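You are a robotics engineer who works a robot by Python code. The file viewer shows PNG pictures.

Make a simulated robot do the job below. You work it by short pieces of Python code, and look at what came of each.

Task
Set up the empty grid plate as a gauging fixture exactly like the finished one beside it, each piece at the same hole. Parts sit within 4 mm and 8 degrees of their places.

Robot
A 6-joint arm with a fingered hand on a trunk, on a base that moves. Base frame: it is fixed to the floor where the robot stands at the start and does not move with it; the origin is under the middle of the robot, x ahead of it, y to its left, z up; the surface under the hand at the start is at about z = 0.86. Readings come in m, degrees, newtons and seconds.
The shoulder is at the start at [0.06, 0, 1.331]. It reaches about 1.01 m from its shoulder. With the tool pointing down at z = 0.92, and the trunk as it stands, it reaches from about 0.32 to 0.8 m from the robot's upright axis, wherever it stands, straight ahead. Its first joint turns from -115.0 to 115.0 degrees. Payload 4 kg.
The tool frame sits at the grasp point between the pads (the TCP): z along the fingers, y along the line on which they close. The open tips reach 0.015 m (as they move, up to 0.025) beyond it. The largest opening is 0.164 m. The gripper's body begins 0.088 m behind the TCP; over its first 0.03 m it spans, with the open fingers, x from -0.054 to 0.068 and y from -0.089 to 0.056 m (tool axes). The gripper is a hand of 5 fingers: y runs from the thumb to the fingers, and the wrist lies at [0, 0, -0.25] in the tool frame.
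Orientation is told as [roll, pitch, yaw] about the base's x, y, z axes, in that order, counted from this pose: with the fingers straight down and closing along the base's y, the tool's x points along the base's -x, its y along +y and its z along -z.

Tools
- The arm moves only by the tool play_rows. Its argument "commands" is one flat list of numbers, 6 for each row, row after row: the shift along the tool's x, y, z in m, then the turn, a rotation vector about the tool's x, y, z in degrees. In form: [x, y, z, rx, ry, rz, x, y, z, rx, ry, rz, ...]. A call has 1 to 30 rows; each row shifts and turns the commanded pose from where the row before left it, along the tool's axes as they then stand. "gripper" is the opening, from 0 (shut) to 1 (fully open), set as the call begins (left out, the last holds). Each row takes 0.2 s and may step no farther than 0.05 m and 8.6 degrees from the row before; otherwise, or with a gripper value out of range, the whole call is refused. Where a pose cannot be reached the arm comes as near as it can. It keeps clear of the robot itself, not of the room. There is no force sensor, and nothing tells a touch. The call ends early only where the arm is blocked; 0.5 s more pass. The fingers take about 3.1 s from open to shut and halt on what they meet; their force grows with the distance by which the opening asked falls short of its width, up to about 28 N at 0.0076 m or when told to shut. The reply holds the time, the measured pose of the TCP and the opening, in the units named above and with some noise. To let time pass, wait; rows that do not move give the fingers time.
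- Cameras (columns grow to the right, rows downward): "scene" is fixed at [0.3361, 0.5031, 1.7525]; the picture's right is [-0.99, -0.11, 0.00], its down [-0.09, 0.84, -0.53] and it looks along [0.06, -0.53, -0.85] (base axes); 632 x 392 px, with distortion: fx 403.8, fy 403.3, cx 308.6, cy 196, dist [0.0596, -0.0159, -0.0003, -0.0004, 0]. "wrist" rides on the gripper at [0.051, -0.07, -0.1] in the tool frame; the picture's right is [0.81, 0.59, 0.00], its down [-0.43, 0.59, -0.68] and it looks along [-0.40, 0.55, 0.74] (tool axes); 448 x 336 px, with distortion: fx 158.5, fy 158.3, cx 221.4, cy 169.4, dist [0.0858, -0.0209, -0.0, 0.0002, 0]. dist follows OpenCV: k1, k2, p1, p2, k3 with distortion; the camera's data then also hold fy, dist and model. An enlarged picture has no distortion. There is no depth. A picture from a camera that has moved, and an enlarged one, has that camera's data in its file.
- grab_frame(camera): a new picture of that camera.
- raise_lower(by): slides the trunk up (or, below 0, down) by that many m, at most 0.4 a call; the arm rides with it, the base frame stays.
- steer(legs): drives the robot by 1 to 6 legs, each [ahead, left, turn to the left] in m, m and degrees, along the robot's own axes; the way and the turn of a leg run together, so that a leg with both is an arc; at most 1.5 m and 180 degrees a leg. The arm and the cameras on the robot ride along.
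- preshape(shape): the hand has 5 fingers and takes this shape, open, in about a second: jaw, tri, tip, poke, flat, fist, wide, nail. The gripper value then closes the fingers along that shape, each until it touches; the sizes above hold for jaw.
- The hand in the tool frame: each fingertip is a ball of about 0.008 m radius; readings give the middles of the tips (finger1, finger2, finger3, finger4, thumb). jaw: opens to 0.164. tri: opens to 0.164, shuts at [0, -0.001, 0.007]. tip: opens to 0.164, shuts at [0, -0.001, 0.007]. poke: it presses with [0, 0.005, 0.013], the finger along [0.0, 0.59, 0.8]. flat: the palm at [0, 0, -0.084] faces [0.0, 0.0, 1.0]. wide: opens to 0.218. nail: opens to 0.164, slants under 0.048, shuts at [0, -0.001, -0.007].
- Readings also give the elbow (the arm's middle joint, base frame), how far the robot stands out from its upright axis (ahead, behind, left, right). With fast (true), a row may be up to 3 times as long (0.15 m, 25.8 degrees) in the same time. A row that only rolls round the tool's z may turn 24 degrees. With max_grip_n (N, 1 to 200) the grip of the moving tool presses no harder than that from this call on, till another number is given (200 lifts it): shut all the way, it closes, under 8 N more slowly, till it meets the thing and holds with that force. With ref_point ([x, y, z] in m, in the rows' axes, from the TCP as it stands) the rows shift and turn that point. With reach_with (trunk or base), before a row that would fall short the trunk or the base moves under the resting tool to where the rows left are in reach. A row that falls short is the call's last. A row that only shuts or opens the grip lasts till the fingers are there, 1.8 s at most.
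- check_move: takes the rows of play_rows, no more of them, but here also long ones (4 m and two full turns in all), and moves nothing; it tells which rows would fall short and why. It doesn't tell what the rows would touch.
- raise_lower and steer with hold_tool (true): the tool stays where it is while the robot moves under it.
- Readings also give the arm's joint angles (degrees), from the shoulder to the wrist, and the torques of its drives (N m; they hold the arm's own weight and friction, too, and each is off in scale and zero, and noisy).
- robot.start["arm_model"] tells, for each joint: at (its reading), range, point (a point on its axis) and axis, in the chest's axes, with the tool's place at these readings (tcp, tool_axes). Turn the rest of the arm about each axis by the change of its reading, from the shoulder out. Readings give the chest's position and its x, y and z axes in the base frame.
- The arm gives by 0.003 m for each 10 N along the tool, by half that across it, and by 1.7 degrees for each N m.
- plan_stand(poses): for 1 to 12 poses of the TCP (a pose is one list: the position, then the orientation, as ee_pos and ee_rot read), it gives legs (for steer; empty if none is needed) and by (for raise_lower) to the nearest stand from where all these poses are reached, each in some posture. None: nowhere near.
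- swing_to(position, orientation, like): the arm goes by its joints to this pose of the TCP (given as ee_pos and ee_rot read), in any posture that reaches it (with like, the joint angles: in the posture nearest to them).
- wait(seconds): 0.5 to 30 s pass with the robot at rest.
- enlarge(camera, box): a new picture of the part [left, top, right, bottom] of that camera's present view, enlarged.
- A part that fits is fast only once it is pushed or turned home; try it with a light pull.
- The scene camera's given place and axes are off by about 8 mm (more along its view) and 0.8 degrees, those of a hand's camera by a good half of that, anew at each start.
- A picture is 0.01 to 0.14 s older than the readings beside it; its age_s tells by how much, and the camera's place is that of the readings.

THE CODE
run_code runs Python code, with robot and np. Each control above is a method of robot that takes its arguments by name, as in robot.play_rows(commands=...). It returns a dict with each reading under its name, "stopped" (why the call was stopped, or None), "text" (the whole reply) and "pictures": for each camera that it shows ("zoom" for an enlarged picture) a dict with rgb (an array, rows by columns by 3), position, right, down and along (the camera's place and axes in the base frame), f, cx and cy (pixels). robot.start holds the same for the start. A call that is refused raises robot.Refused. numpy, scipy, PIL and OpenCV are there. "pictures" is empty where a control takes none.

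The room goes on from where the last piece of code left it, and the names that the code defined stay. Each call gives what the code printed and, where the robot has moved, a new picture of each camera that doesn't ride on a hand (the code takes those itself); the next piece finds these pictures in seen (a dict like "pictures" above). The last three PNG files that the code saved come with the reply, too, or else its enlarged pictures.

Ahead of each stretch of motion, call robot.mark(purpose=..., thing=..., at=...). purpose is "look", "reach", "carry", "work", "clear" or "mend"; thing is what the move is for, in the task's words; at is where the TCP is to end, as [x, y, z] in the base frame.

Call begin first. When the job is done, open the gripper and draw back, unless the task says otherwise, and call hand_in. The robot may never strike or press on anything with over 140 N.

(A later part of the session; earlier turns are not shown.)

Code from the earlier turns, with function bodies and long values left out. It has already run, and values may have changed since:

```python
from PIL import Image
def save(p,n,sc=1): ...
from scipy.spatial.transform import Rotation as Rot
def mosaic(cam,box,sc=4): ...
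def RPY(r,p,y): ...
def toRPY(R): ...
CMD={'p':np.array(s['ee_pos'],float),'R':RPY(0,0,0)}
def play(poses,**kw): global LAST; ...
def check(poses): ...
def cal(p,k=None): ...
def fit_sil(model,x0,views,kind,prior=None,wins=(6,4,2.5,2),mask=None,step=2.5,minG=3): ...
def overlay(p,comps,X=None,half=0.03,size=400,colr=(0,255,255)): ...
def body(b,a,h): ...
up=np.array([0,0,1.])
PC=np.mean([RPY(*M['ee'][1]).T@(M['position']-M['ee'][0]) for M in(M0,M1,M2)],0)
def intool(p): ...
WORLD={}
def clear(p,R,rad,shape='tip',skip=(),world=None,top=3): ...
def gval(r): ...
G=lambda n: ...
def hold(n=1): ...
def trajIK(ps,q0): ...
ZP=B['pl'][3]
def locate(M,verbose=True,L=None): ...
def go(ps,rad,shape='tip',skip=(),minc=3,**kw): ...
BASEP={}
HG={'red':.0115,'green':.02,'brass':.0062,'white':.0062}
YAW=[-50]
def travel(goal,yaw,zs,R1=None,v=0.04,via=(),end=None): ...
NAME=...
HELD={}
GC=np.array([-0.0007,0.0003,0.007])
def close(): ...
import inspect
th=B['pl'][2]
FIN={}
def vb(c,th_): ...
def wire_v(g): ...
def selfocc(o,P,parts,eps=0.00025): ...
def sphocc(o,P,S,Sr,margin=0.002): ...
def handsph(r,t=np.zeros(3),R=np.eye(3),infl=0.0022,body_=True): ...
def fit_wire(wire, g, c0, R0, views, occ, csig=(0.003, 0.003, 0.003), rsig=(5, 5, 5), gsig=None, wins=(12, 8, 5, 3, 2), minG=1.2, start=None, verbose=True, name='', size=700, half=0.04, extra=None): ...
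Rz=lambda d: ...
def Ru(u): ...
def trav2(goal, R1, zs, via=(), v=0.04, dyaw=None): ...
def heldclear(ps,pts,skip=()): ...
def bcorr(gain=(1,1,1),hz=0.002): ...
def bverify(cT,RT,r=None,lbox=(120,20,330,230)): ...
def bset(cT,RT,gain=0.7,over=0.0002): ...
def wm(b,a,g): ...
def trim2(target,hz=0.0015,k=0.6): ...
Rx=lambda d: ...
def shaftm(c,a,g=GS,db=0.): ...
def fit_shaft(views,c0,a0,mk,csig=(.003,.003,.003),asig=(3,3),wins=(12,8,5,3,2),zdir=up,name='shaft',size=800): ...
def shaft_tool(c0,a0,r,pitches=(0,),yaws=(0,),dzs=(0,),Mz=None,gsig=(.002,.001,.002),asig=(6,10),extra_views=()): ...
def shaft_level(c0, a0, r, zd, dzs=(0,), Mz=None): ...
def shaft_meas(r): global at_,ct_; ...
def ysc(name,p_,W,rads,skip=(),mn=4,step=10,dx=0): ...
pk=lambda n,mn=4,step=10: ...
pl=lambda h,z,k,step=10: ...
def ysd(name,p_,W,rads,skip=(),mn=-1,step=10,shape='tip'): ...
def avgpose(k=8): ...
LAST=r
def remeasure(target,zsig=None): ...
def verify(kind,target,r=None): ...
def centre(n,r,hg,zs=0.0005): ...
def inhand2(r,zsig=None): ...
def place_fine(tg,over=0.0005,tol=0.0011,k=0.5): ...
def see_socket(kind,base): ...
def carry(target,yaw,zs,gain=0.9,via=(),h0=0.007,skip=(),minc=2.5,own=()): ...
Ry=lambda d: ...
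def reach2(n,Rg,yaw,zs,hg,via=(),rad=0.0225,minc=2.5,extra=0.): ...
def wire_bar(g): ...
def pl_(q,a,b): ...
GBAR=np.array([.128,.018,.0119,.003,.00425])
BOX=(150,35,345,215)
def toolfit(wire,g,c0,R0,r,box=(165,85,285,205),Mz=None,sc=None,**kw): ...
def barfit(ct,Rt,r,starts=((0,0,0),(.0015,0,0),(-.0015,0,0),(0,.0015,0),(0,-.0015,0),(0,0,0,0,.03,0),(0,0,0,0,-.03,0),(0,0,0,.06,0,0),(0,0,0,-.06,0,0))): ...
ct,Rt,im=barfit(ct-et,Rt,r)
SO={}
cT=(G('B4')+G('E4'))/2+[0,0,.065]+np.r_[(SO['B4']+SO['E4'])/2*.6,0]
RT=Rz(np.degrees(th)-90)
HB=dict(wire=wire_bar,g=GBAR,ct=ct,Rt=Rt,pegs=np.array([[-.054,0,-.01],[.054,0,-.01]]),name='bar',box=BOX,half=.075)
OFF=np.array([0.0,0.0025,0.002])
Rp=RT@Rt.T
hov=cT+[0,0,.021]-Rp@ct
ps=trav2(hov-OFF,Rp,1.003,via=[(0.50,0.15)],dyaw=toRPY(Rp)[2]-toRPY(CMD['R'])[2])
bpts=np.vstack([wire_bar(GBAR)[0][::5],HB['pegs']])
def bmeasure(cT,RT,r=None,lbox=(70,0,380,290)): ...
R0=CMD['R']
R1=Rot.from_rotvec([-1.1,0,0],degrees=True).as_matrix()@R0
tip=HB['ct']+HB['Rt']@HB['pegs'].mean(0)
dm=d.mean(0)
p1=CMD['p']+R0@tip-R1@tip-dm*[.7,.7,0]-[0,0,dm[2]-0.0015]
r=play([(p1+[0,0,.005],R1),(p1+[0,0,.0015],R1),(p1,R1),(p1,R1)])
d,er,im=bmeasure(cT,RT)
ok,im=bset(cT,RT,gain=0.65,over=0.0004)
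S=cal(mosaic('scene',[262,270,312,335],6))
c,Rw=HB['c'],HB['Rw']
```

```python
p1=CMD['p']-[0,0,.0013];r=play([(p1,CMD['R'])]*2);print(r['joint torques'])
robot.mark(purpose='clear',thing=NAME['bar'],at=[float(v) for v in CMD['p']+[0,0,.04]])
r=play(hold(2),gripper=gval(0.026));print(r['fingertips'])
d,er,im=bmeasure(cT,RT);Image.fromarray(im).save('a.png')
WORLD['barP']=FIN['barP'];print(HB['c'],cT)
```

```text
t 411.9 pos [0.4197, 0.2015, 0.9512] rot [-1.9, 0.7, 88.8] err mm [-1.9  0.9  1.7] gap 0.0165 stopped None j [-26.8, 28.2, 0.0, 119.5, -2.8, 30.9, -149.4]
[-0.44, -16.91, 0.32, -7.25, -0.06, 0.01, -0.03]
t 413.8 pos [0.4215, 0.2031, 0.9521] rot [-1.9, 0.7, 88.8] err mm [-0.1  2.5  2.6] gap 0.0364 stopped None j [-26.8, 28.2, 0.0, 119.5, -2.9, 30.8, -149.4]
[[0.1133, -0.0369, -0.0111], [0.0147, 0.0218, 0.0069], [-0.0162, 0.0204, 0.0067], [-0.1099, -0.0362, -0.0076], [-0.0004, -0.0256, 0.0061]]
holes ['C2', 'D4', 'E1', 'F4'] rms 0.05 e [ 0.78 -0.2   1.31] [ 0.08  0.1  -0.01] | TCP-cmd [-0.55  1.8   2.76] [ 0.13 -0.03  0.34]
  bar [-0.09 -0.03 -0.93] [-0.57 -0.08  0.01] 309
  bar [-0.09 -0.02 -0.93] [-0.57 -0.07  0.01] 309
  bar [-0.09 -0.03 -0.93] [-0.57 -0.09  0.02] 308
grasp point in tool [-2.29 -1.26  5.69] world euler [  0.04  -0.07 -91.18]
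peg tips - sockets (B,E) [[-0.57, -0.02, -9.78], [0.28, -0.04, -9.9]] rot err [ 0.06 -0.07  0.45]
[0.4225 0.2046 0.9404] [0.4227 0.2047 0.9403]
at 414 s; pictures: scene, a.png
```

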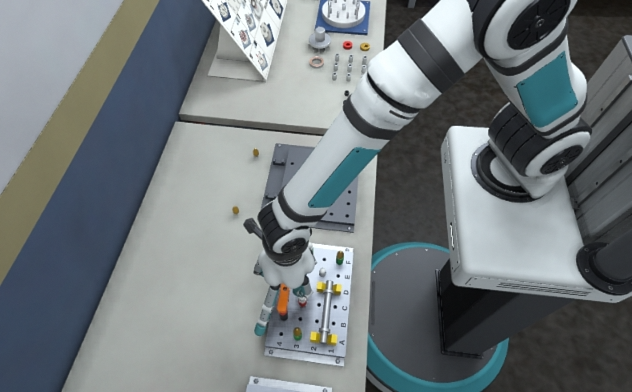

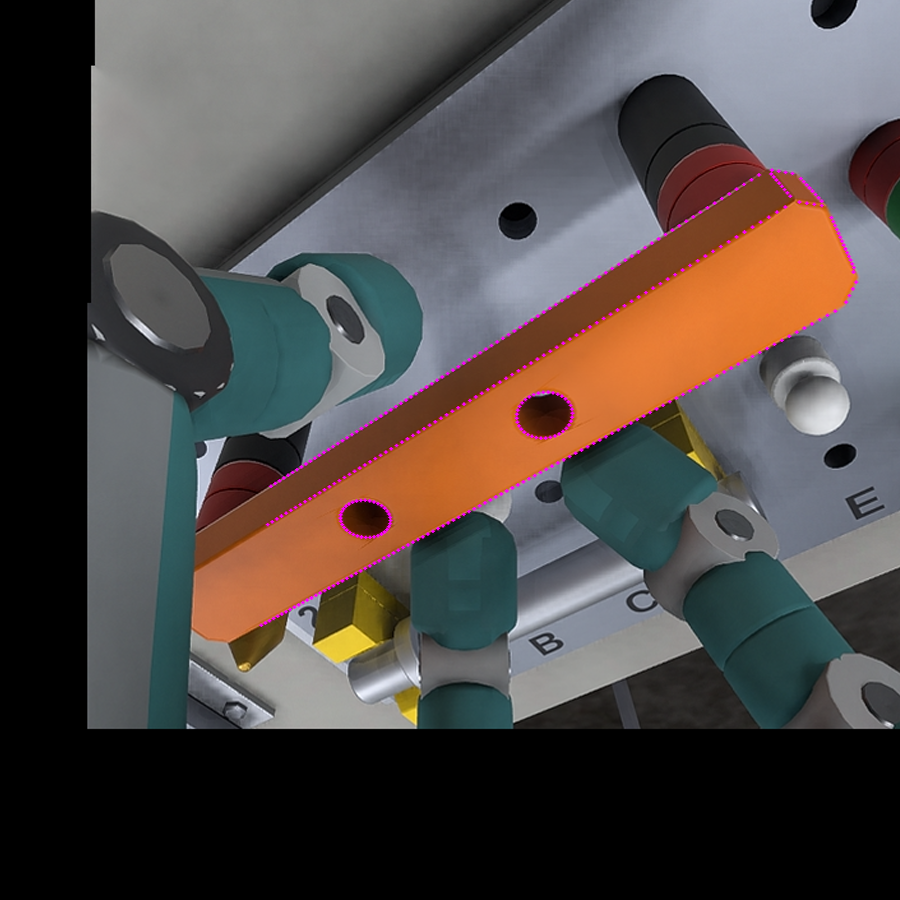

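```python
HG['brass']=0.0088
SK={h:HB['c']+HB['Rw']@[s*.018,0,.012] for h,s in(('C4',-1),('D4',1))}
for h in SK: print(h,(SK[h]-G(h))*1000);SK[h][2]=ZP+.077
W=dict(WORLD)
for n in('brass2','brass1'): ysd(n,BASEP[n]+[0,0,.0158],W,(.015,.023),[n,'table'],5)
ysd('C4',SK['C4']+[0,0,.0158],W,(.014,.0225),[],-2)
W['pC']=('cyl',SK['C4'],up,.0245,.008);ysd('D4',SK['D4']+[0,0,.0158],W,(.014,.0225),['barP'],4)
W.pop('pC');W['pD']=('cyl',SK['D4'],up,.0245,.008);ysd('C4 second',SK['C4']+[0,0,.0158],W,(.014,.0225),['barP'],4)
```

```text
C4 [-0.3081 -0.0915 77.1785]
D4 [-0.0236 -0.0967 77.1375]
brass2 | -200:8cradle1/f4 -190:16rflange/f4 -180:28rflange/f4 -170:29rflange/th -160:30rflange/th -150:32rflange/th -140:27rflange/f1 -130:16rflange/f1 -120:9rflange/f1 -50:12rflange/f1 -40:22rflange/f1 -30:27rflange/f2 -20:28rflange/f2 -10:29rflange/f2 0:31cradle1/f2 10:30rflange/f3 20:28rflange/f3 30:27rflange/f3 40:27rflange/f3 50:28rflange/f3 60:29rflange/f3 70:31rflange/f3
brass1 | -220:10rflange/f4 -210:10cradle0/th -200:8cradle0/th -190:9cradle0/th -180:13cradle0/th -170:10rflange/f1 -160:9rflange/f1 -150:9rack/f1 -80:7rack/f1 -70:10cradle0/f2 -60:7cradle0/f2 -50:6cradle0/f2 -40:10cradle0/f2 -30:15cradle0/f2 -20:19rflange/f2 -10:15cradle0/f3 0:11cradle0/f3 10:8cradle0/f3 20:6cradle0/f3 30:9cradle0/f3 40:14rflange/f4 50:10rflange/f4
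C4 | -220:-0barP/f3 -210:-0barP/f3 -200:0barP/f3 -190:0barP/f3 -180:0barP/f2 -170:0barP/f2 -160:0barP/f2 -150:-0barP/f2 -140:-0barP/f2 -130:-0barP/f2 -120:-0barP/f2 -110:-0barP/f2 -100:-0barP/f2 -90:0barP/f2 -80:0barP/f3 -70:-0barP/f3 -60:-0barP/f3 -50:-0barP/f3 -40:-0barP/f3 -30:-0barP/f3 -20:0barP/f3 -10:0barP/f3 0:0barP/f2 10:0barP/f2 20:0barP/f2 30:-0barP/f2 40:-0barP/f2 50:-0barP/f2 60:-0barP/f2 70:-0barP/f2 80:-0barP/f2 90:0barP/f2
D4 | -220:10pC/th -210:14E4/f3 -200:10F3/f4 -190:6F3/f4 -180:8F3/f4 -170:8pC/f2 -10:7pC/f3 0:12pC/f3 10:15pC/f3 20:16E4/f2 30:14E4/f2 40:11pC/th 50:6pC/th
C4 second | -190:7pD/f3 -180:9F3/f4 -170:14F3/f4 -160:15B4/f2 -150:14B4/f2 -140:11pD/th -130:6pD/th -50:5pD/th -40:9F3/f1 -30:10F3/f1 -20:15B4/f3 -10:16pD/f2 0:12pD/f2 10:8pD/f2
at 414 s; pictures: none, as the robot has not moved
```

```python
YAW[0]=toRPY(CMD['R'])[2];OFF=np.array([0.0,0.0018,0.002])
e,im=reach2('brass2',RPY(0,0,65),65,0.985,HG['brass'],rad=0.0235,extra=0.0);Image.fromarray(im).save('b.png')
```

```text
rows 17 min clearance (2.8, 'barP', 'f3', 0) joint margin -74.3
Traceback (most recent call last):
  File "code208", line 2, in <module>
    e,im=reach2('brass2',RPY(0,0,65),65,0.985,HG['brass'],rad=0.0235,extra=0.0);Image.fromarray(im).save('b.png')
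         ~~~~~~^^^^^^^^^^^^^^^^^^^^^^^^^^^^^^^^^^^^^^^^^^^^^^^^^^^^^^^^^^^^^^^^
  File "code187", line 5, in reach2
    r=go(ps,rad,'tiplight',skip=['table'],minc=minc,gripper=gval(rad));YAW[0]=yaw
  File "code80", line 32, in go
    assert cl[0][0]>=minc and J[:,-1].min()>1.5,'not clear'
           ^^^^^^^^^^^^^^^^^^^^^^^^^^^^^^^^^^^^
AssertionError: not clear
at 414 s; pictures: none, as the robot has not moved
```

```python
Rg=RPY(0,0,65);gp=BASEP['brass2']+[0,0,HG['brass']]-Rg@GC;ps=travel(gp-OFF,65,0.985,R1=Rg);print(YAW,LAST['joint angles']);print(trajIK(ps,LAST['joint angles']));check(ps)
```

```text
[np.float64(0.0)] [-26.8, 28.2, 0.0, 119.5, -2.9, 30.8, -149.4]
[[ -26.7   28.1    0.   118.9   -3.    31.7 -149.2   22.8]
 [ -26.7   26.2    0.   119.    -2.8   33.5 -149.4   22.6]
 [ -25.3   24.9    0.   118.6   -2.4   35.1 -153.7   18.3]
 [ -21.6   25.6    0.   117.2   -1.4   35.5 -165.9    6.1]
 [ -17.8   26.7    0.   115.3   -0.3   36.2 -178.2   -6.2]
 [ -14.2   28.1    0.   113.     0.7   37.2 -190.3  -18.3]
 [ -10.9   29.7    0.   110.2    1.6   38.5 -202.1  -30.1]
 [  -7.8   31.6    0.   106.9    2.    40.1 -213.1  -41.1]
 [  -5.    33.7    0.   103.3    2.3   41.9 -223.8  -51.8]
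 [  -2.3   36.     0.    99.3    2.5   43.9 -234.2  -62.2]
 [  -0.1   38.5    0.    95.4    2.6   45.6 -244.2  -72.2]
 [   0.4   41.5    0.    94.2    2.7   43.8 -245.8  -73.8]
 [   0.4   44.8    0.    93.7    2.8   41.  -246.   -74. ]
 [   0.4   47.3    0.    93.1    3.    39.  -246.1  -74.1]
 [   0.4   49.1    0.    92.6    3.    37.8 -246.2  -74.2]
 [   0.4   50.     0.    92.4    3.1   37.2 -246.3  -74.3]
 [   0.4   50.     0.    92.4    3.1   37.2 -246.3  -74.3]]
would fall short: row 5, 6, 7, 8, 9, 10, 11 (row 5: joint 6 at its end (1 is at the shoulder); short by 0.011 m and 3.0 degrees; another posture of the arm reaches the last pose; with reach_with the robot looks for a place from which the rows are in reach)
fingertips at the last pose, as now bent (base frame): [[0.701, -0.011, 0.896], [0.588, -0.019, 0.877], [0.56, -0.005, 0.877], [0.501, 0.087, 0.895], [0.595, 0.03, 0.88]]
at 414 s; pictures: scene
```

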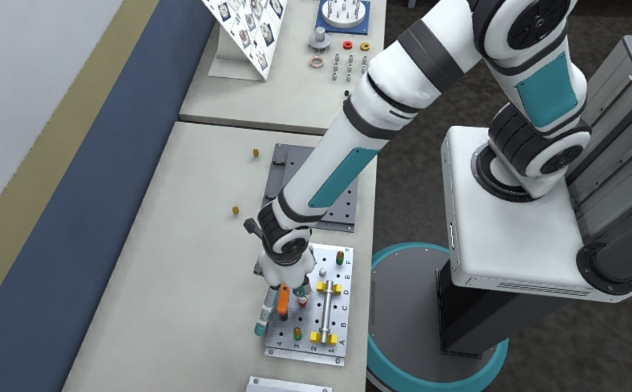

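```python
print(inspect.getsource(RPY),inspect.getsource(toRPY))
R0=np.diag([-1.,1,-1]);print(toRPY(CMD['R']),LAST['ee_rot'],CMD['p'],LAST['ee_pos'],up,PC)
W=dict(WORLD)
for n in('brass2','brass1'): ysd(n,BASEP[n]+[0,0,.0158],W,(.015,.026),[n,'table'],5)
ysd('C4',SK['C4']+[0,0,.0158],W,(.014,.0225),[],-2)
W['pC']=('cyl',SK['C4'],up,.0245,.008);ysd('D4 second',SK['D4']+[0,0,.0158],W,(.014,.0225),['barP'],4)
W.pop('pC');W['pD']=('cyl',SK['D4'],up,.0245,.008);ysd('C4 second',SK['C4']+[0,0,.0158],W,(.014,.0225),['barP'],4)
```

```text
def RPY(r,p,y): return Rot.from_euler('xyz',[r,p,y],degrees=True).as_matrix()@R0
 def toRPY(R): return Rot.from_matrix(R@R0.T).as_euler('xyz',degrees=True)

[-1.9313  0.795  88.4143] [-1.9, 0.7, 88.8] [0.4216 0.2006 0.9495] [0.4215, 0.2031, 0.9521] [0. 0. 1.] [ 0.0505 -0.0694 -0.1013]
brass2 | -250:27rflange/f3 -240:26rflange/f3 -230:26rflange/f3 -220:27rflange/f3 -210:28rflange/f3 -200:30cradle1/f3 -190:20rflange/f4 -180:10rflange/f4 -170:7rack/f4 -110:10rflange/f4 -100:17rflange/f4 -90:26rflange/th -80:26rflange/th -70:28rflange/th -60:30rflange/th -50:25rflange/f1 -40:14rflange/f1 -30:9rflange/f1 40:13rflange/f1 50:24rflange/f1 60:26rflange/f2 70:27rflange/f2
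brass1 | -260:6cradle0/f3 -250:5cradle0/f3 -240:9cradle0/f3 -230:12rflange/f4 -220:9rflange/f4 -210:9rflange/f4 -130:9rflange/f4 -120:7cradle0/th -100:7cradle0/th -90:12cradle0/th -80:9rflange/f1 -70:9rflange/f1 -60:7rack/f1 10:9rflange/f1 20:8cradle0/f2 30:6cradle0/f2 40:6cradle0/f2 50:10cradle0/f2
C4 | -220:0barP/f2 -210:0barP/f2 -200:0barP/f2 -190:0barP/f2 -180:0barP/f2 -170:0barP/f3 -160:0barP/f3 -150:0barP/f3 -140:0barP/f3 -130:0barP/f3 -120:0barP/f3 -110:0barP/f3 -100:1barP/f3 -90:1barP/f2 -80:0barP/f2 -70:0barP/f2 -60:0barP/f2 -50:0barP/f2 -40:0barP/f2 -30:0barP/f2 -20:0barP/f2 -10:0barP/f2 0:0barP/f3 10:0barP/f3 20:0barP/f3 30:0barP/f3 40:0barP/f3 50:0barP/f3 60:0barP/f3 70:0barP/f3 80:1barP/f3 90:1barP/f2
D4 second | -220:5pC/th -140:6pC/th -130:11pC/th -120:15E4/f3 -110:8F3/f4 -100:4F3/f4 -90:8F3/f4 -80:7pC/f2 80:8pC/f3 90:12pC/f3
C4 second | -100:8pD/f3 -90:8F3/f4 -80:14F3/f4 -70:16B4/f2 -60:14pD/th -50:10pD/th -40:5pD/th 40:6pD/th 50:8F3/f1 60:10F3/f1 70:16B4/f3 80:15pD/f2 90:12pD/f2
at 414 s; pictures: none, as the robot has not moved
```

```python
YAW[0]=toRPY(CMD['R'])[2];OFF=np.array([0.0,0.0018,0.002])
e,im=reach2('brass2',RPY(0,0,62),62,0.985,HG['brass'],rad=0.026,extra=0.0);Image.fromarray(im).save('b.png')
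```

```text
rows 17 min clearance (4.8, 'barP', 'f3', 0) joint margin 19.4
t 417.4 pos [0.5819, 0.0074, 0.8847] rot [0.2, -0.1, 62.3] err mm [-1.5  3.6  1.7] gap 0.0362 stopped None j [-0.5, 49.1, 0.0, 93.2, 0.1, 37.7, -151.8]
no holes; from readings
brass seen at [ 1.12 -2.53 -0.05] bias -0.21 0.2 [162] to centre [ 1.87 -2.64  0.71] TCP-cmd [-0.7  1.9  1.2]
at 417 s; pictures: scene, b.png
```

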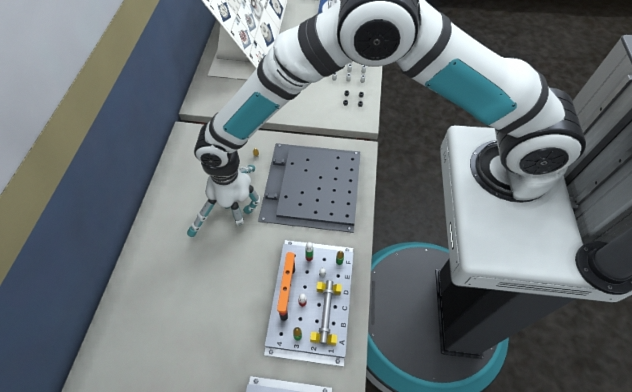

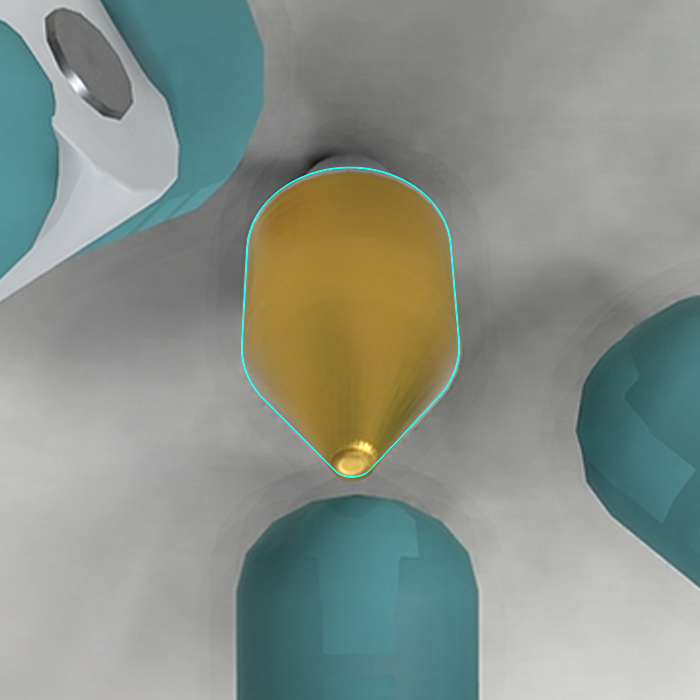

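```python
ray_=HELD['b']-intool({'rgb':0,'f':1})['position'];ray_/=ray_[2];db_=ray_*0.0009
HELD['b']=HELD['b']+db_;HELD['e']=(HELD['e']+CMD['R']@db_);print(HELD['e']*1000)
e=HELD['e']*[.85,.85,0];p1=CMD['p']+e;r=play([(p1,CMD['R'])]*2,gripper=gval(0.0225))
BASEP['brass2']=BASEP['brass2'];e,im=centre('brass2',LAST,HG['brass'],zs=0.0015);Image.fromarray(im).save('b.png')
```

```text
[ 1.5834 -2.0618 -0.1927]
t 418.3 pos [0.5833, 0.0038, 0.8856] rot [0.2, -0.1, 62.3] err mm [-1.4  1.8  2.6] gap 0.0314 stopped None j [-0.3, 49.3, 0.0, 92.9, 0.1, 37.8, -152.0]
no holes; from readings
brass seen at [-0.61  0.58  0.24] bias 0.15 0.05 [155] to centre [-0.77  2.31  0.98] TCP-cmd [-1.2  1.8  1.3]
at 418 s; pictures: scene, b.png
```

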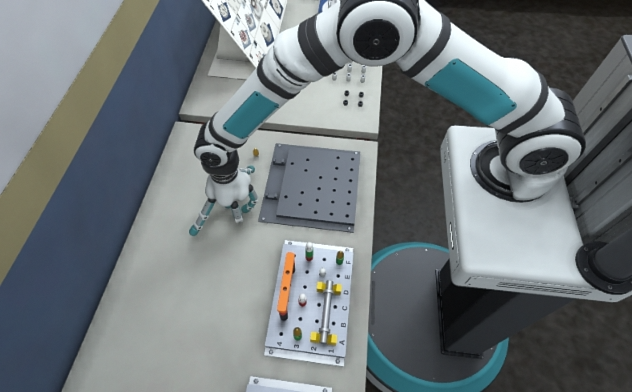

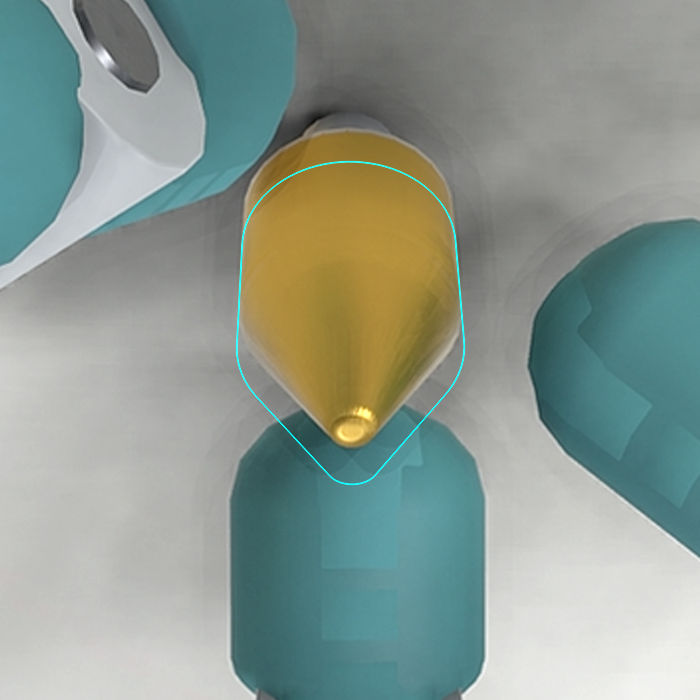

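```python
BASEP['brass2']=BASEP['brass2']+[.0012,-.0026,0];e,im=centre('brass2',LAST,HG['brass'],zs=0.0015);Image.fromarray(im).save('b.png')
```

```text
no holes; from readings
brass seen at [-0.45  0.49  0.03] bias -0.12 0.01 [140] to centre [ 0.6  -0.37  0.77] TCP-cmd [-1.2  1.8  1.3]
at 418 s; pictures: b.png
```

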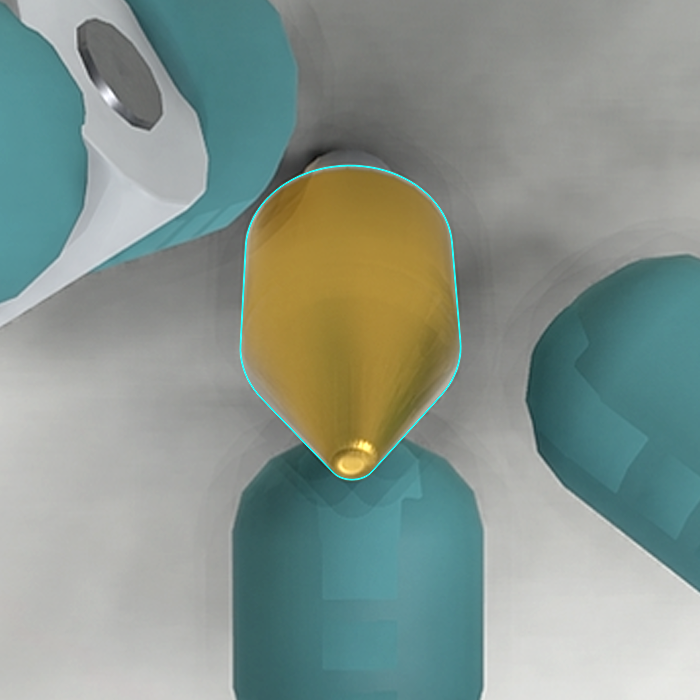

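```python
ray_=HELD['b']-intool({'rgb':0,'f':1})['position'];ray_/=ray_[2];db_=ray_*0.0012
HELD['b']=HELD['b']+db_;HELD['e']=np.zeros(3)
im=close();Image.fromarray(im).save('a.png')
assert np.degrees(np.arccos(-HELD['a'][2]))<6
OFF=np.array([-0.0005,0.0023,0.002])
tg=SK['D4'];d,im=carry(tg,85,1.0,minc=4,h0=0.0075,own=['barP']);Image.fromarray(im).save('b.png')
def see_bar():
    M,p,t,R=HELD['view'];Mz=mosaic('wrist',list(BOX),4);pz=dict(Mz);pz.update({q:p[q] for q in('position','right','down','along')})
    S_,Sr_=handsph(LAST,t,R,body_=False);pb=t+R@HELD['b'];pa=R@HELD['a']
    S_=np.vstack([S_,[pb+pa*s for s in(-.007,-.003,.002,.006,.01,.014,.018,.022)]]);Sr_=np.r_[Sr_,.005,.005,.0095,.0095,.0095,.0085,.006,.004]
    if 'pD' in WORLD: S_=np.vstack([S_,[SK['D4']+up*s for s in(.002,.006,.01,.014,.018,.022)]]);Sr_=np.r_[Sr_,.0095,.0095,.0095,.0085,.006,.004]
    c,R_,ims,sc,x=fit_wire(wire_bar,GBAR,HB['c'],HB['Rw'],[pz],(S_,Sr_),csig=(.001,.001,.0002),rsig=(.3,.3,.5),name='bar',half=.07,size=900,wins=(8,5,3,2));return c,R_,ims[0]
c,R_,im=see_bar();Image.fromarray(im).save('c.png')
```

```text
t 420.0 pos [0.5833, 0.0038, 0.8854] rot [0.2, -0.1, 62.3] err mm [-1.4  1.8  2.4] gap 0.0122 stopped None j [-0.3, 49.3, 0.0, 92.9, 0.1, 37.8, -152.0]
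[[0.0975, -0.0314, 0.002], [0.0081, 0.0106, 0.0064], [-0.0083, 0.0114, 0.0071], [-0.0984, -0.0316, 0.0013], [0.0001, -0.0145, 0.0056]]
pin tips [[-1.0, 0.2, 26.2], [-1.0, 0.2, 26.2], [-0.9, 0.3, 26.2]] base [-0.98  0.24 16.22] tilt [-0.14  0.01] at tips [-1.   0.2] circ [-0.7 -0.4 14.1] 0.02 [144]
held clearance [(30.3, 'E4', 14), (30.3, 'E4', 15)]
rows 16 min clearance (18.6, 'barP', 'f3', 14) joint margin 18.9
t 423.7 pos [0.4211, 0.1859, 0.9867] rot [0.0, -0.1, 85.2] err mm [-1.8  2.6  2.7] gap 0.0125 stopped None j [-24.0, 23.6, 0.0, 119.8, 0.3, 36.5, -151.4]
[[0.0961, -0.0309, 0.003], [0.0081, 0.0106, 0.0064], [-0.008, 0.0117, 0.0058], [-0.0955, -0.0311, 0.0034], [0.0001, -0.0145, 0.0056]]
holes ['C4', 'D4', 'E1', 'F4'] rms 0.06 e [0.8  1.87 0.17] [ 0.06  0.22 -0.04] | TCP-cmd [-1.27  2.88  3.27] [-0.02  0.08  0.24]
pin tips [[-1.3, 0.4, 26.2], [-1.2, 0.4, 26.2], [-1.3, 0.4, 26.2]] base [-1.25  0.33 16.18] tilt [ 0.48 -0.66] at tips [-1.2  0.2] circ [-0.7 -0.4 14.1] 0.03 [150]
axis [ 0.012 -0.011  1.   ] peg tip - target [-0.99  0.97  8.81]
bar shift [-0.    0.08 -0.06] rot [0.01 0.15 0.06] g  med 0.17 inl 132 of [203]
at 424 s; pictures: scene, a.png, b.png, c.png
```

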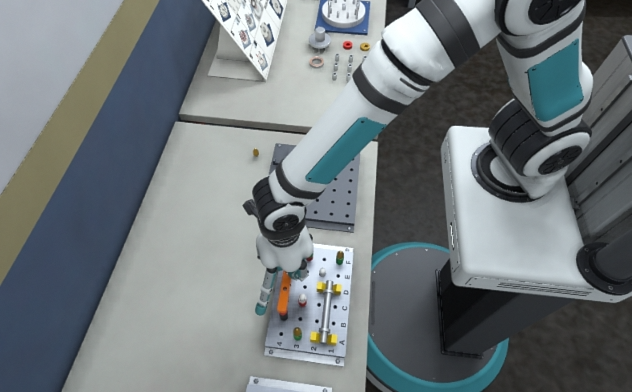

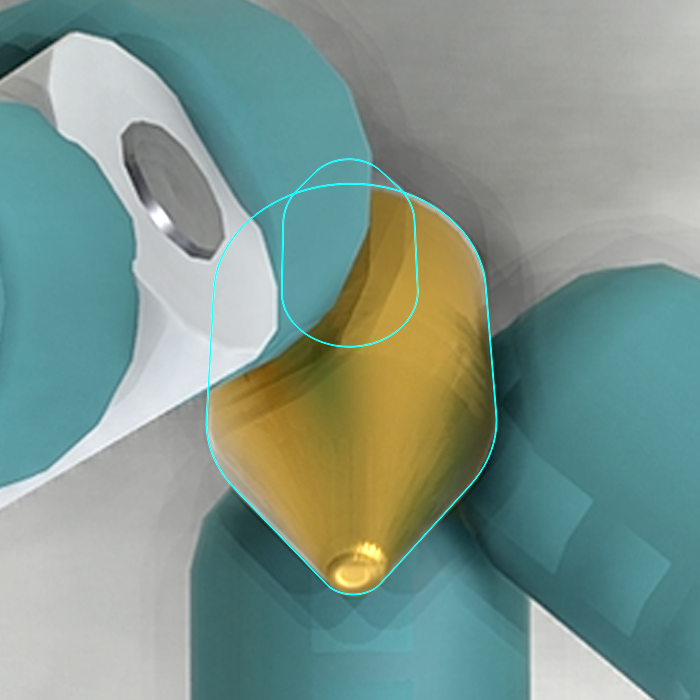

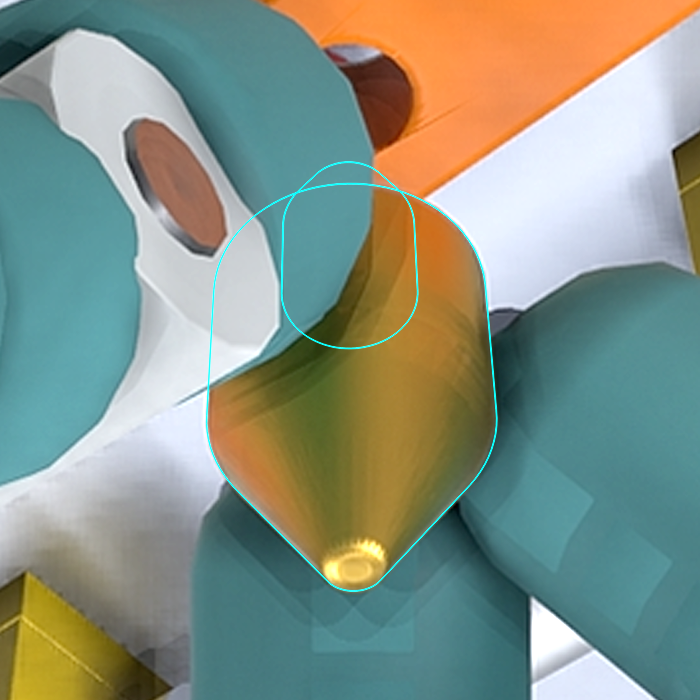

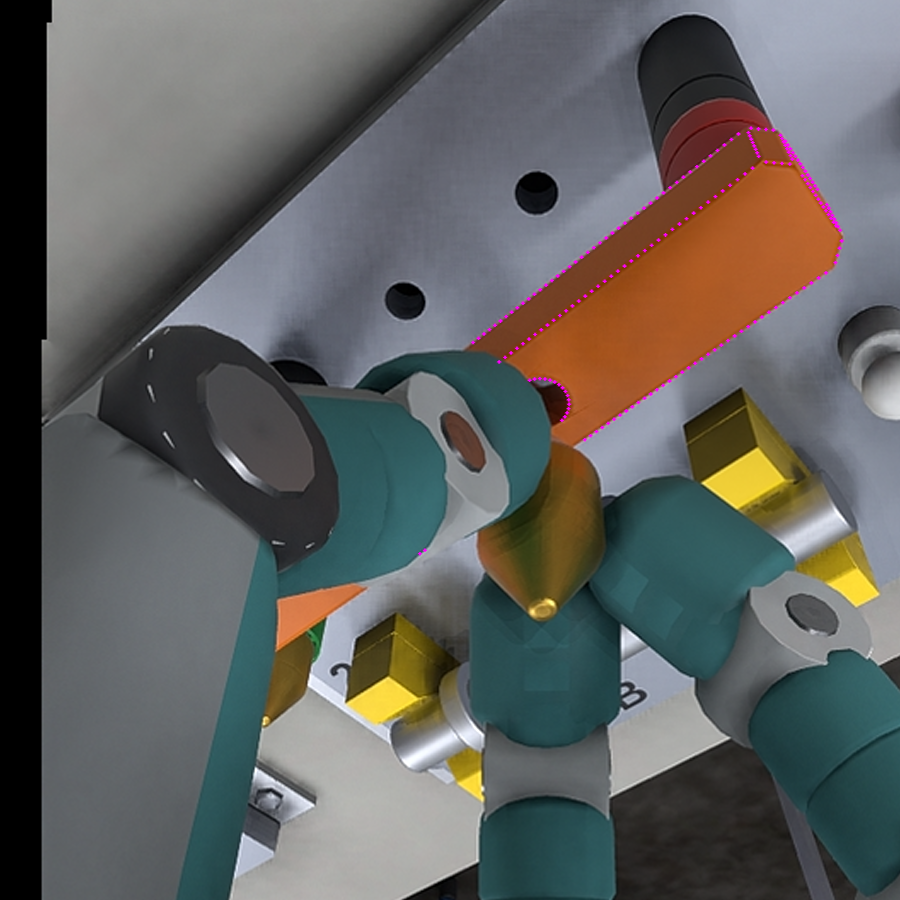

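```python
ray_=HELD['b']-intool({'rgb':0,'f':1})['position'];ray_/=ray_[2];HELD['b']=HELD['b']-ray_*0.0004;HELD['d']=HELD['d']-CMD['R']@ray_*0.0004
OFF=np.array([-0.0007,0.0024,0.0027])
ok,im=place_fine(tg,over=-0.0005);print(ok);Image.fromarray(im).save('b.png')
if ok:
    robot.mark(purpose='clear',thing=NAME['brass'],at=[float(v) for v in CMD['p']+[0,0,.05]])
    r=play(hold(2),gripper=gval(0.0235));print(r['fingertips']);WORLD['pD']=('cyl',SK['D4'],up,.0245,.008)
    b,a,im=verify('brass',tg);Image.fromarray(im).save('a.png')
```

```text
t 424.3 pos [0.4235, 0.1856, 0.9793] rot [0.0, -0.1, 85.2] err mm [0.1 2.9 2.3] gap 0.0125 stopped None j [-23.9, 24.7, 0.0, 119.6, 0.3, 35.6, -151.5]
holes ['C4', 'D4', 'E1', 'F4'] rms 0.05 e [0.1  0.51 1.2 ] [ 0.11  0.07 -0.12] | TCP-cmd [-0.01  2.89  2.43] [ 0.01 -0.    0.24]
pin tips [[-1.1, 0.0, 25.8], [-1.1, 0.0, 25.8], [-1.1, 0.1, 25.8]] base [-1.03 -0.06 15.77] tilt [ 0.45 -0.39] at tips [-1.  -0.1] circ [-0.7 -0.4 14.1] 0.03 [145]
axis [ 0.006 -0.011  1.   ] peg tip - target [1.2  0.19 1.37]
t 425.0 pos [0.4209, 0.1837, 0.98] rot [0.0, -0.1, 85.2] err mm [-1.6  0.9  3.2] gap 0.0125 stopped None j [-23.9, 24.5, 0.0, 119.9, 0.3, 35.4, -151.4]
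holes ['C4', 'D4', 'E1', 'F4'] rms 0.08 e [ 0.92 -0.18  0.67] [ 0.04  0.06 -0.05] | TCP-cmd [-0.81  2.47  2.54] [ 0.01 -0.01  0.23]
pin tips [[-1.1, -0.0, 25.8], [-1.1, -0.0, 25.8], [-1.1, 0.1, 25.7]] base [-1.02 -0.08 15.78] tilt [ 0.41 -0.2 ] at tips [-1.  -0.1] circ [-0.7 -0.4 14.1] 0.02 [147]
axis [ 0.003 -0.01   1.   ] peg tip - target [-0.39 -0.2   1.32]
t 426.1 pos [0.4227, 0.1847, 0.9732] rot [0.0, -0.1, 85.2] err mm [-0.1  1.8  2.7] gap 0.0125 stopped None j [-23.8, 25.5, 0.0, 119.7, 0.3, 34.7, -151.6]
[[0.0961, -0.0309, 0.003], [0.0081, 0.0106, 0.0064], [-0.008, 0.0117, 0.0058], [-0.0955, -0.0311, 0.0034], [0.0001, -0.0145, 0.0056]] [-0.46, -17.35, 0.25, -7.14, -0.05, -0.11, -0.08]
holes ['C4', 'D4', 'E1', 'F4'] rms 0.07 e [0.93 0.36 0.43] [-0.04  0.15 -0.06] | TCP-cmd [0.38 2.05 2.49] [-0.04  0.01  0.25]
pin tips [[-1.3, 0.2, 25.8], [-1.1, -0.0, 25.5], [-1.3, 0.2, 25.8]] base [-1.14  0.05 15.85] tilt [ 0.71 -0.61] at tips [-1. -0.] circ [-0.7 -0.4 14.1] 0.02 [147]
axis [ 0.01  -0.015  1.   ] peg tip - target [ 0.88 -0.31 -5.11]
t 427.0 pos [0.4231, 0.184, 0.9682] rot [0.0, -0.2, 85.2] err mm [0.3 1.1 2.1] gap 0.0126 stopped None j [-23.7, 26.0, 0.0, 119.6, 0.4, 34.1, -151.7]
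[[0.0961, -0.0309, 0.003], [0.0065, 0.0113, 0.0057], [-0.0092, 0.0109, 0.0059], [-0.0955, -0.0311, 0.0034], [0.0001, -0.0145, 0.0056]] [-0.66, -16.91, 0.16, -7.59, 0.08, -0.02, -0.01]
holes ['D4', 'E1', 'F4'] rms 0.07 e [ 0.69 -0.25  1.  ] [ 0.05 -0.05 -0.04] | TCP-cmd [0.51 1.89 2.73] [-0.02 -0.02  0.23]
pin tips [[-1.1, 0.2, 25.6], [-1.4, 1.3, 25.6], [-1.7, 1.6, 26.4]] base [-1.27 -0.05 15.58] tilt [-0.74 -1.4 ] at tips [-1.4 -0.3] circ [-1.1 -0.5 14. ] 0.03 [138]
axis [0.025 0.009 1.   ] peg tip - target [ 0.97 -0.58 -8.99]
True
t 428.7 pos [0.4235, 0.1841, 0.9676] rot [0.0, -0.1, 85.2] err mm [0.7 1.2 1.5] gap 0.0313 stopped None j [-23.8, 26.1, 0.0, 119.7, 0.3, 34.1, -151.6]
[[0.1084, -0.0351, -0.0074], [0.0138, 0.0189, 0.0069], [-0.0134, 0.019, 0.0069], [-0.1081, -0.0351, -0.0067], [0.0, -0.0223, 0.0066]]
VERIFY brass base-target [ 1.62 -0.97  0.77] tilt [-0.3  0.1] 0.2 [185]
at 429 s; pictures: scene, b.png, a.png
```

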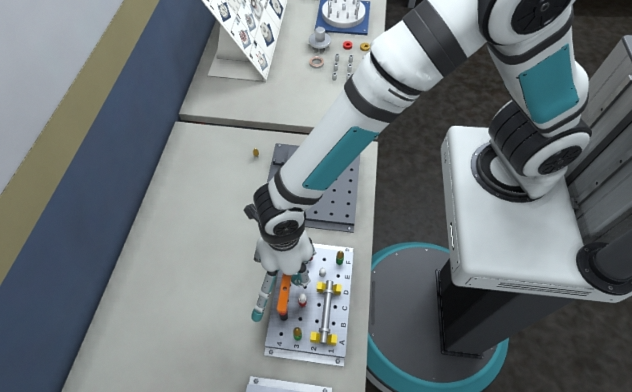

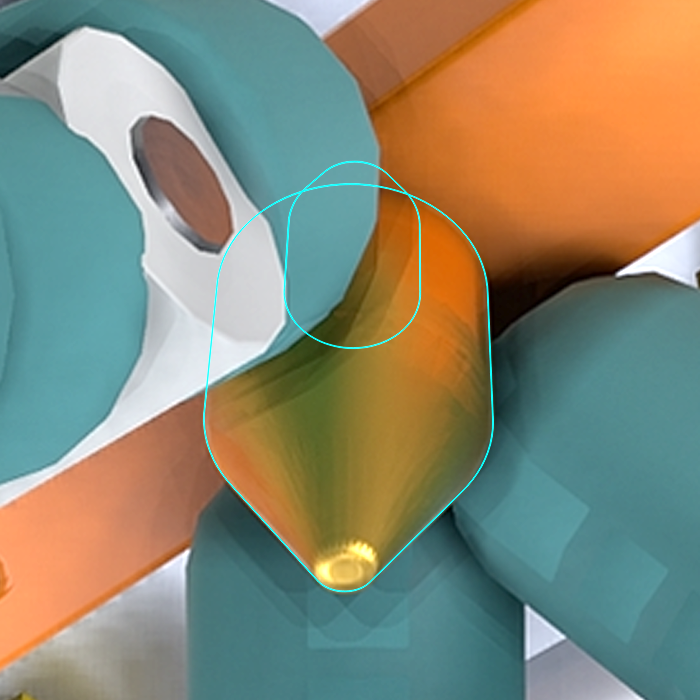

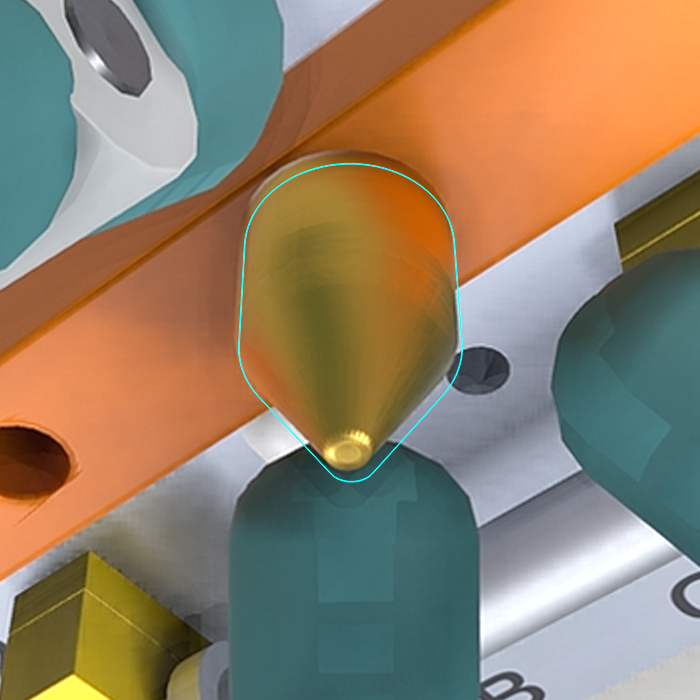

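```python
M=mosaic('wrist',[70,0,380,290],4);p,(t,R)=locate(M);HELD['view']=(M,p,t,R)
c,R_,im=see_bar();Image.fromarray(im).save('c.png');HB.update(c=c,Rw=R_)
SK['C4']=np.r_[(c+R_@[-.018,0,.012])[:2],ZP+.077];print((SK['C4']-G('C4'))*1000,(c+R_@[.018,0,.012]-G('D4'))*1000)
OFF=np.array([0.0003,0.002,0.0022])
print(clear(BASEP['brass1']+[0,0,.0158],RPY(0,0,48),.0235,'tip',skip=['table'],top=3))
e,im=reach2('brass1',RPY(0,0,48),48,1.005,HG['brass'],rad=0.0235,extra=0.0005);Image.fromarray(im).save('b.png')
```

```text
holes ['C2', 'D4', 'E1', 'F4'] rms 0.08 e [ 0.39 -0.58  1.06] [ 0.06  0.17 -0.11] | TCP-cmd [0.39 1.67 2.16] [ 0.03 -0.01  0.23]
bar shift [ 0.52 -0.19 -0.07] rot [ 0.07  0.18 -0.1 ] g  med 0.17 inl 174 of [255]
[ 0.233  -0.3207 77.    ] [ 0.4532 -0.3247 77.0158]
[(7.5, 'brass1', 'f2'), (10.1, 'cradle0', 'f2'), (18.6, 'rflange', 'f2')]
rows 22 min clearance (5.5, 'pD', 'f3', 0) joint margin 14.6
t 433.9 pos [0.5651, -0.1809, 0.8867] rot [0.3, 0.1, 48.4] err mm [0.  3.  3.4] gap 0.0314 stopped None j [18.2, 50.6, 0.0, 89.9, 0.0, 39.6, -156.6]
holes ['r51'] rms 0.0 e [-0.33 -0.16  0.05] [-0.    0.02  0.04] | TCP-cmd [0.84 3.29 2.71] [0.05 0.33 0.51]
brass seen at [-0.09 -0.03 -0.04] bias -0.14 0.1 [140] to centre [-0.59 -1.33 -1.05] TCP-cmd [0.8 3.3 2.7]
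at 434 s; pictures: scene, c.png, b.png
```

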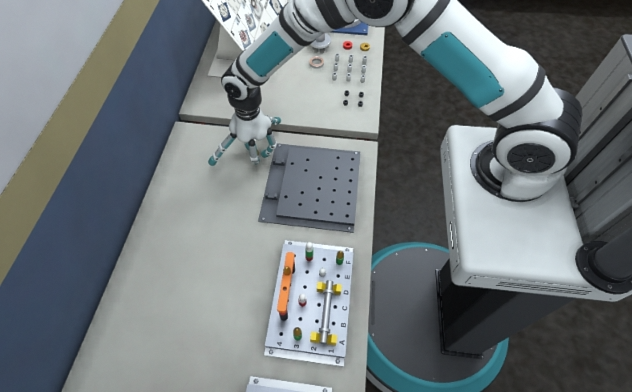

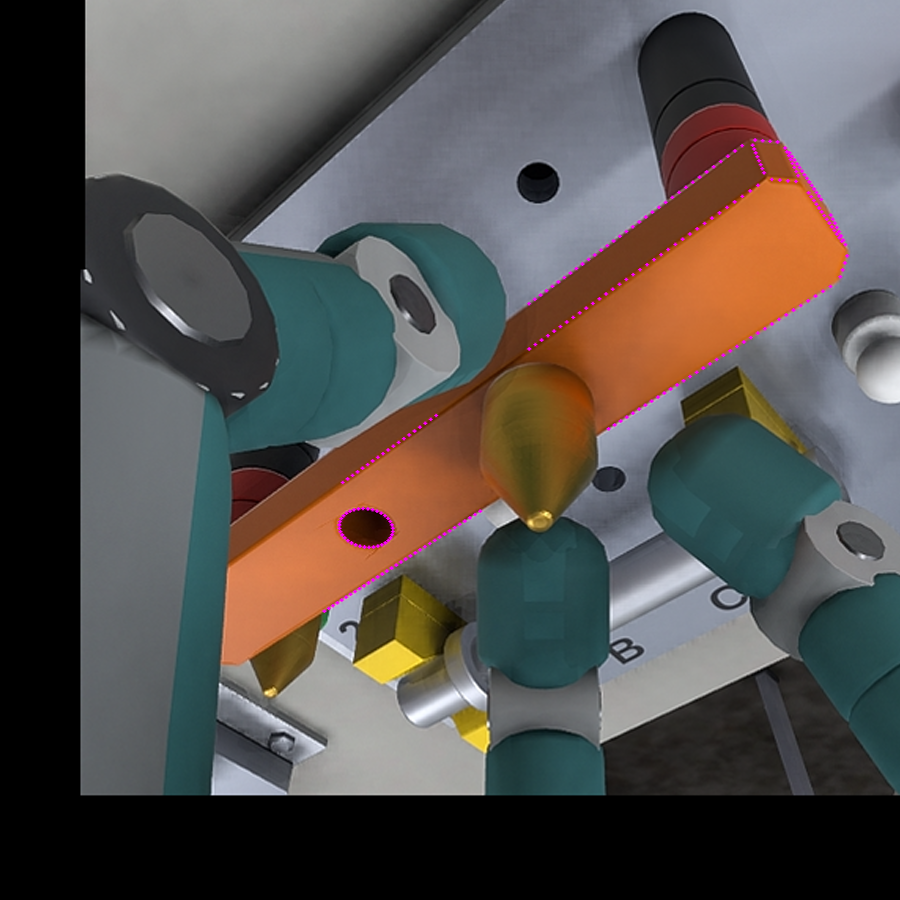

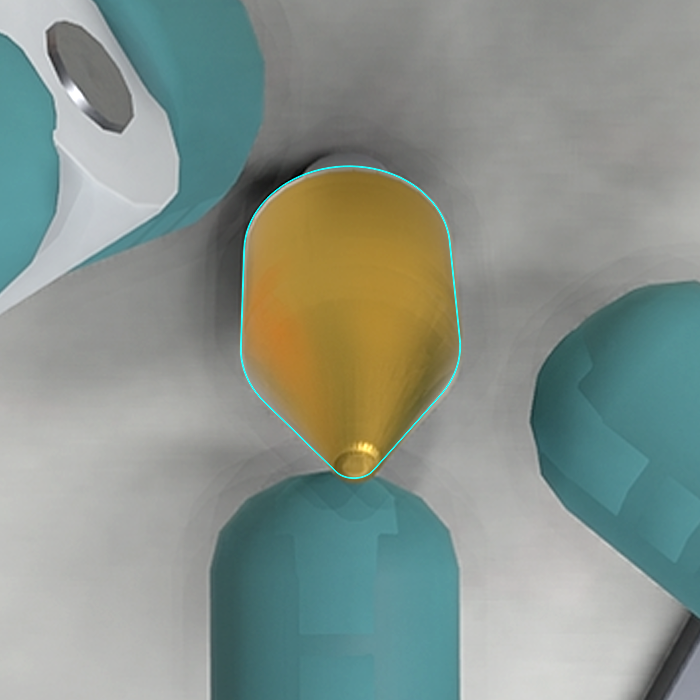

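```python
HELD['e']=HELD['e']*.8
im=close();Image.fromarray(im).save('a.png')
assert np.degrees(np.arccos(-HELD['a'][2]))<6
OFF=np.array([-0.0005,0.0024,0.0025])
tg=SK['C4'];d,im=carry(tg,73,1.012,via=[(0.48,0.19)],minc=4,h0=0.007,own=['barP']);Image.fromarray(im).save('b.png')
c,R_,im=see_bar();Image.fromarray(im).save('c.png');print(((c+R_@[-.018,0,.012])-tg)*1000)
```

```text
t 435.2 pos [0.5651, -0.1836, 0.8851] rot [0.4, 0.1, 48.4] err mm [0.6 1.7 2.6] gap 0.0097 stopped None j [18.3, 50.7, 0.0, 90.0, 0.0, 39.5, -156.7]
[[0.1074, -0.035, -0.0061], [0.0082, 0.0112, 0.0073], [-0.0076, 0.0111, 0.0068], [-0.1109, -0.0351, -0.0093], [-0.0002, -0.0144, 0.007]]
pin tips [[-0.6, -0.4, 26.0], [-0.6, -0.2, 26.0], [-0.6, -0.3, 26.0]] base [-0.63 -0.39 16.  ] tilt [ 0.11 -0.22] at tips [-0.6 -0.4] circ [ 0.4 -0.4 14. ] 0.01 [146]
held clearance [(18.8, 'pD', 20), (18.8, 'pD', 21)]
rows 23 min clearance (17.1, 'pD', 'f2', 21) joint margin 15.5
t 440.7 pos [0.423, 0.2207, 0.9855] rot [0.2, 0.0, 73.3] err mm [-0.2  1.2  2.7] gap 0.0121 stopped None j [-27.8, 25.8, 0.0, 116.5, 0.2, 37.7, -135.5]
[[0.0889, -0.0292, 0.005], [0.0078, 0.0115, 0.0059], [-0.0076, 0.0111, 0.0068], [-0.0902, -0.0286, 0.0048], [-0.0001, -0.014, 0.0057]]
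holes ['C2', 'C4', 'D4', 'F4'] rms 0.05 e [ 1.3  -0.03  0.42] [ 0.06  0.   -0.09] | TCP-cmd [0.25 1.21 2.51] [0.18 0.22 0.31]
pin tips [[-0.4, 0.4, 26.0], [-0.4, 0.4, 26.0], [-0.4, 0.4, 26.0]] base [-0.75  0.28 15.96] tilt [-2.23 -0.47] at tips [-1.1  0.2] circ [ 0.4 -0.2 13.8] 0.02 [147]
axis [0.02  0.034 0.999] peg tip - target [-0.12 -1.17  7.06]
bar shift [-0.12  0.02 -0.06] rot [-0.33 -0.21  0.14] g  med 0.15 inl 228 of [263]
[-0.0912  0.0619  0.042 ]
at 441 s; pictures: scene, a.png, b.png, c.png
```

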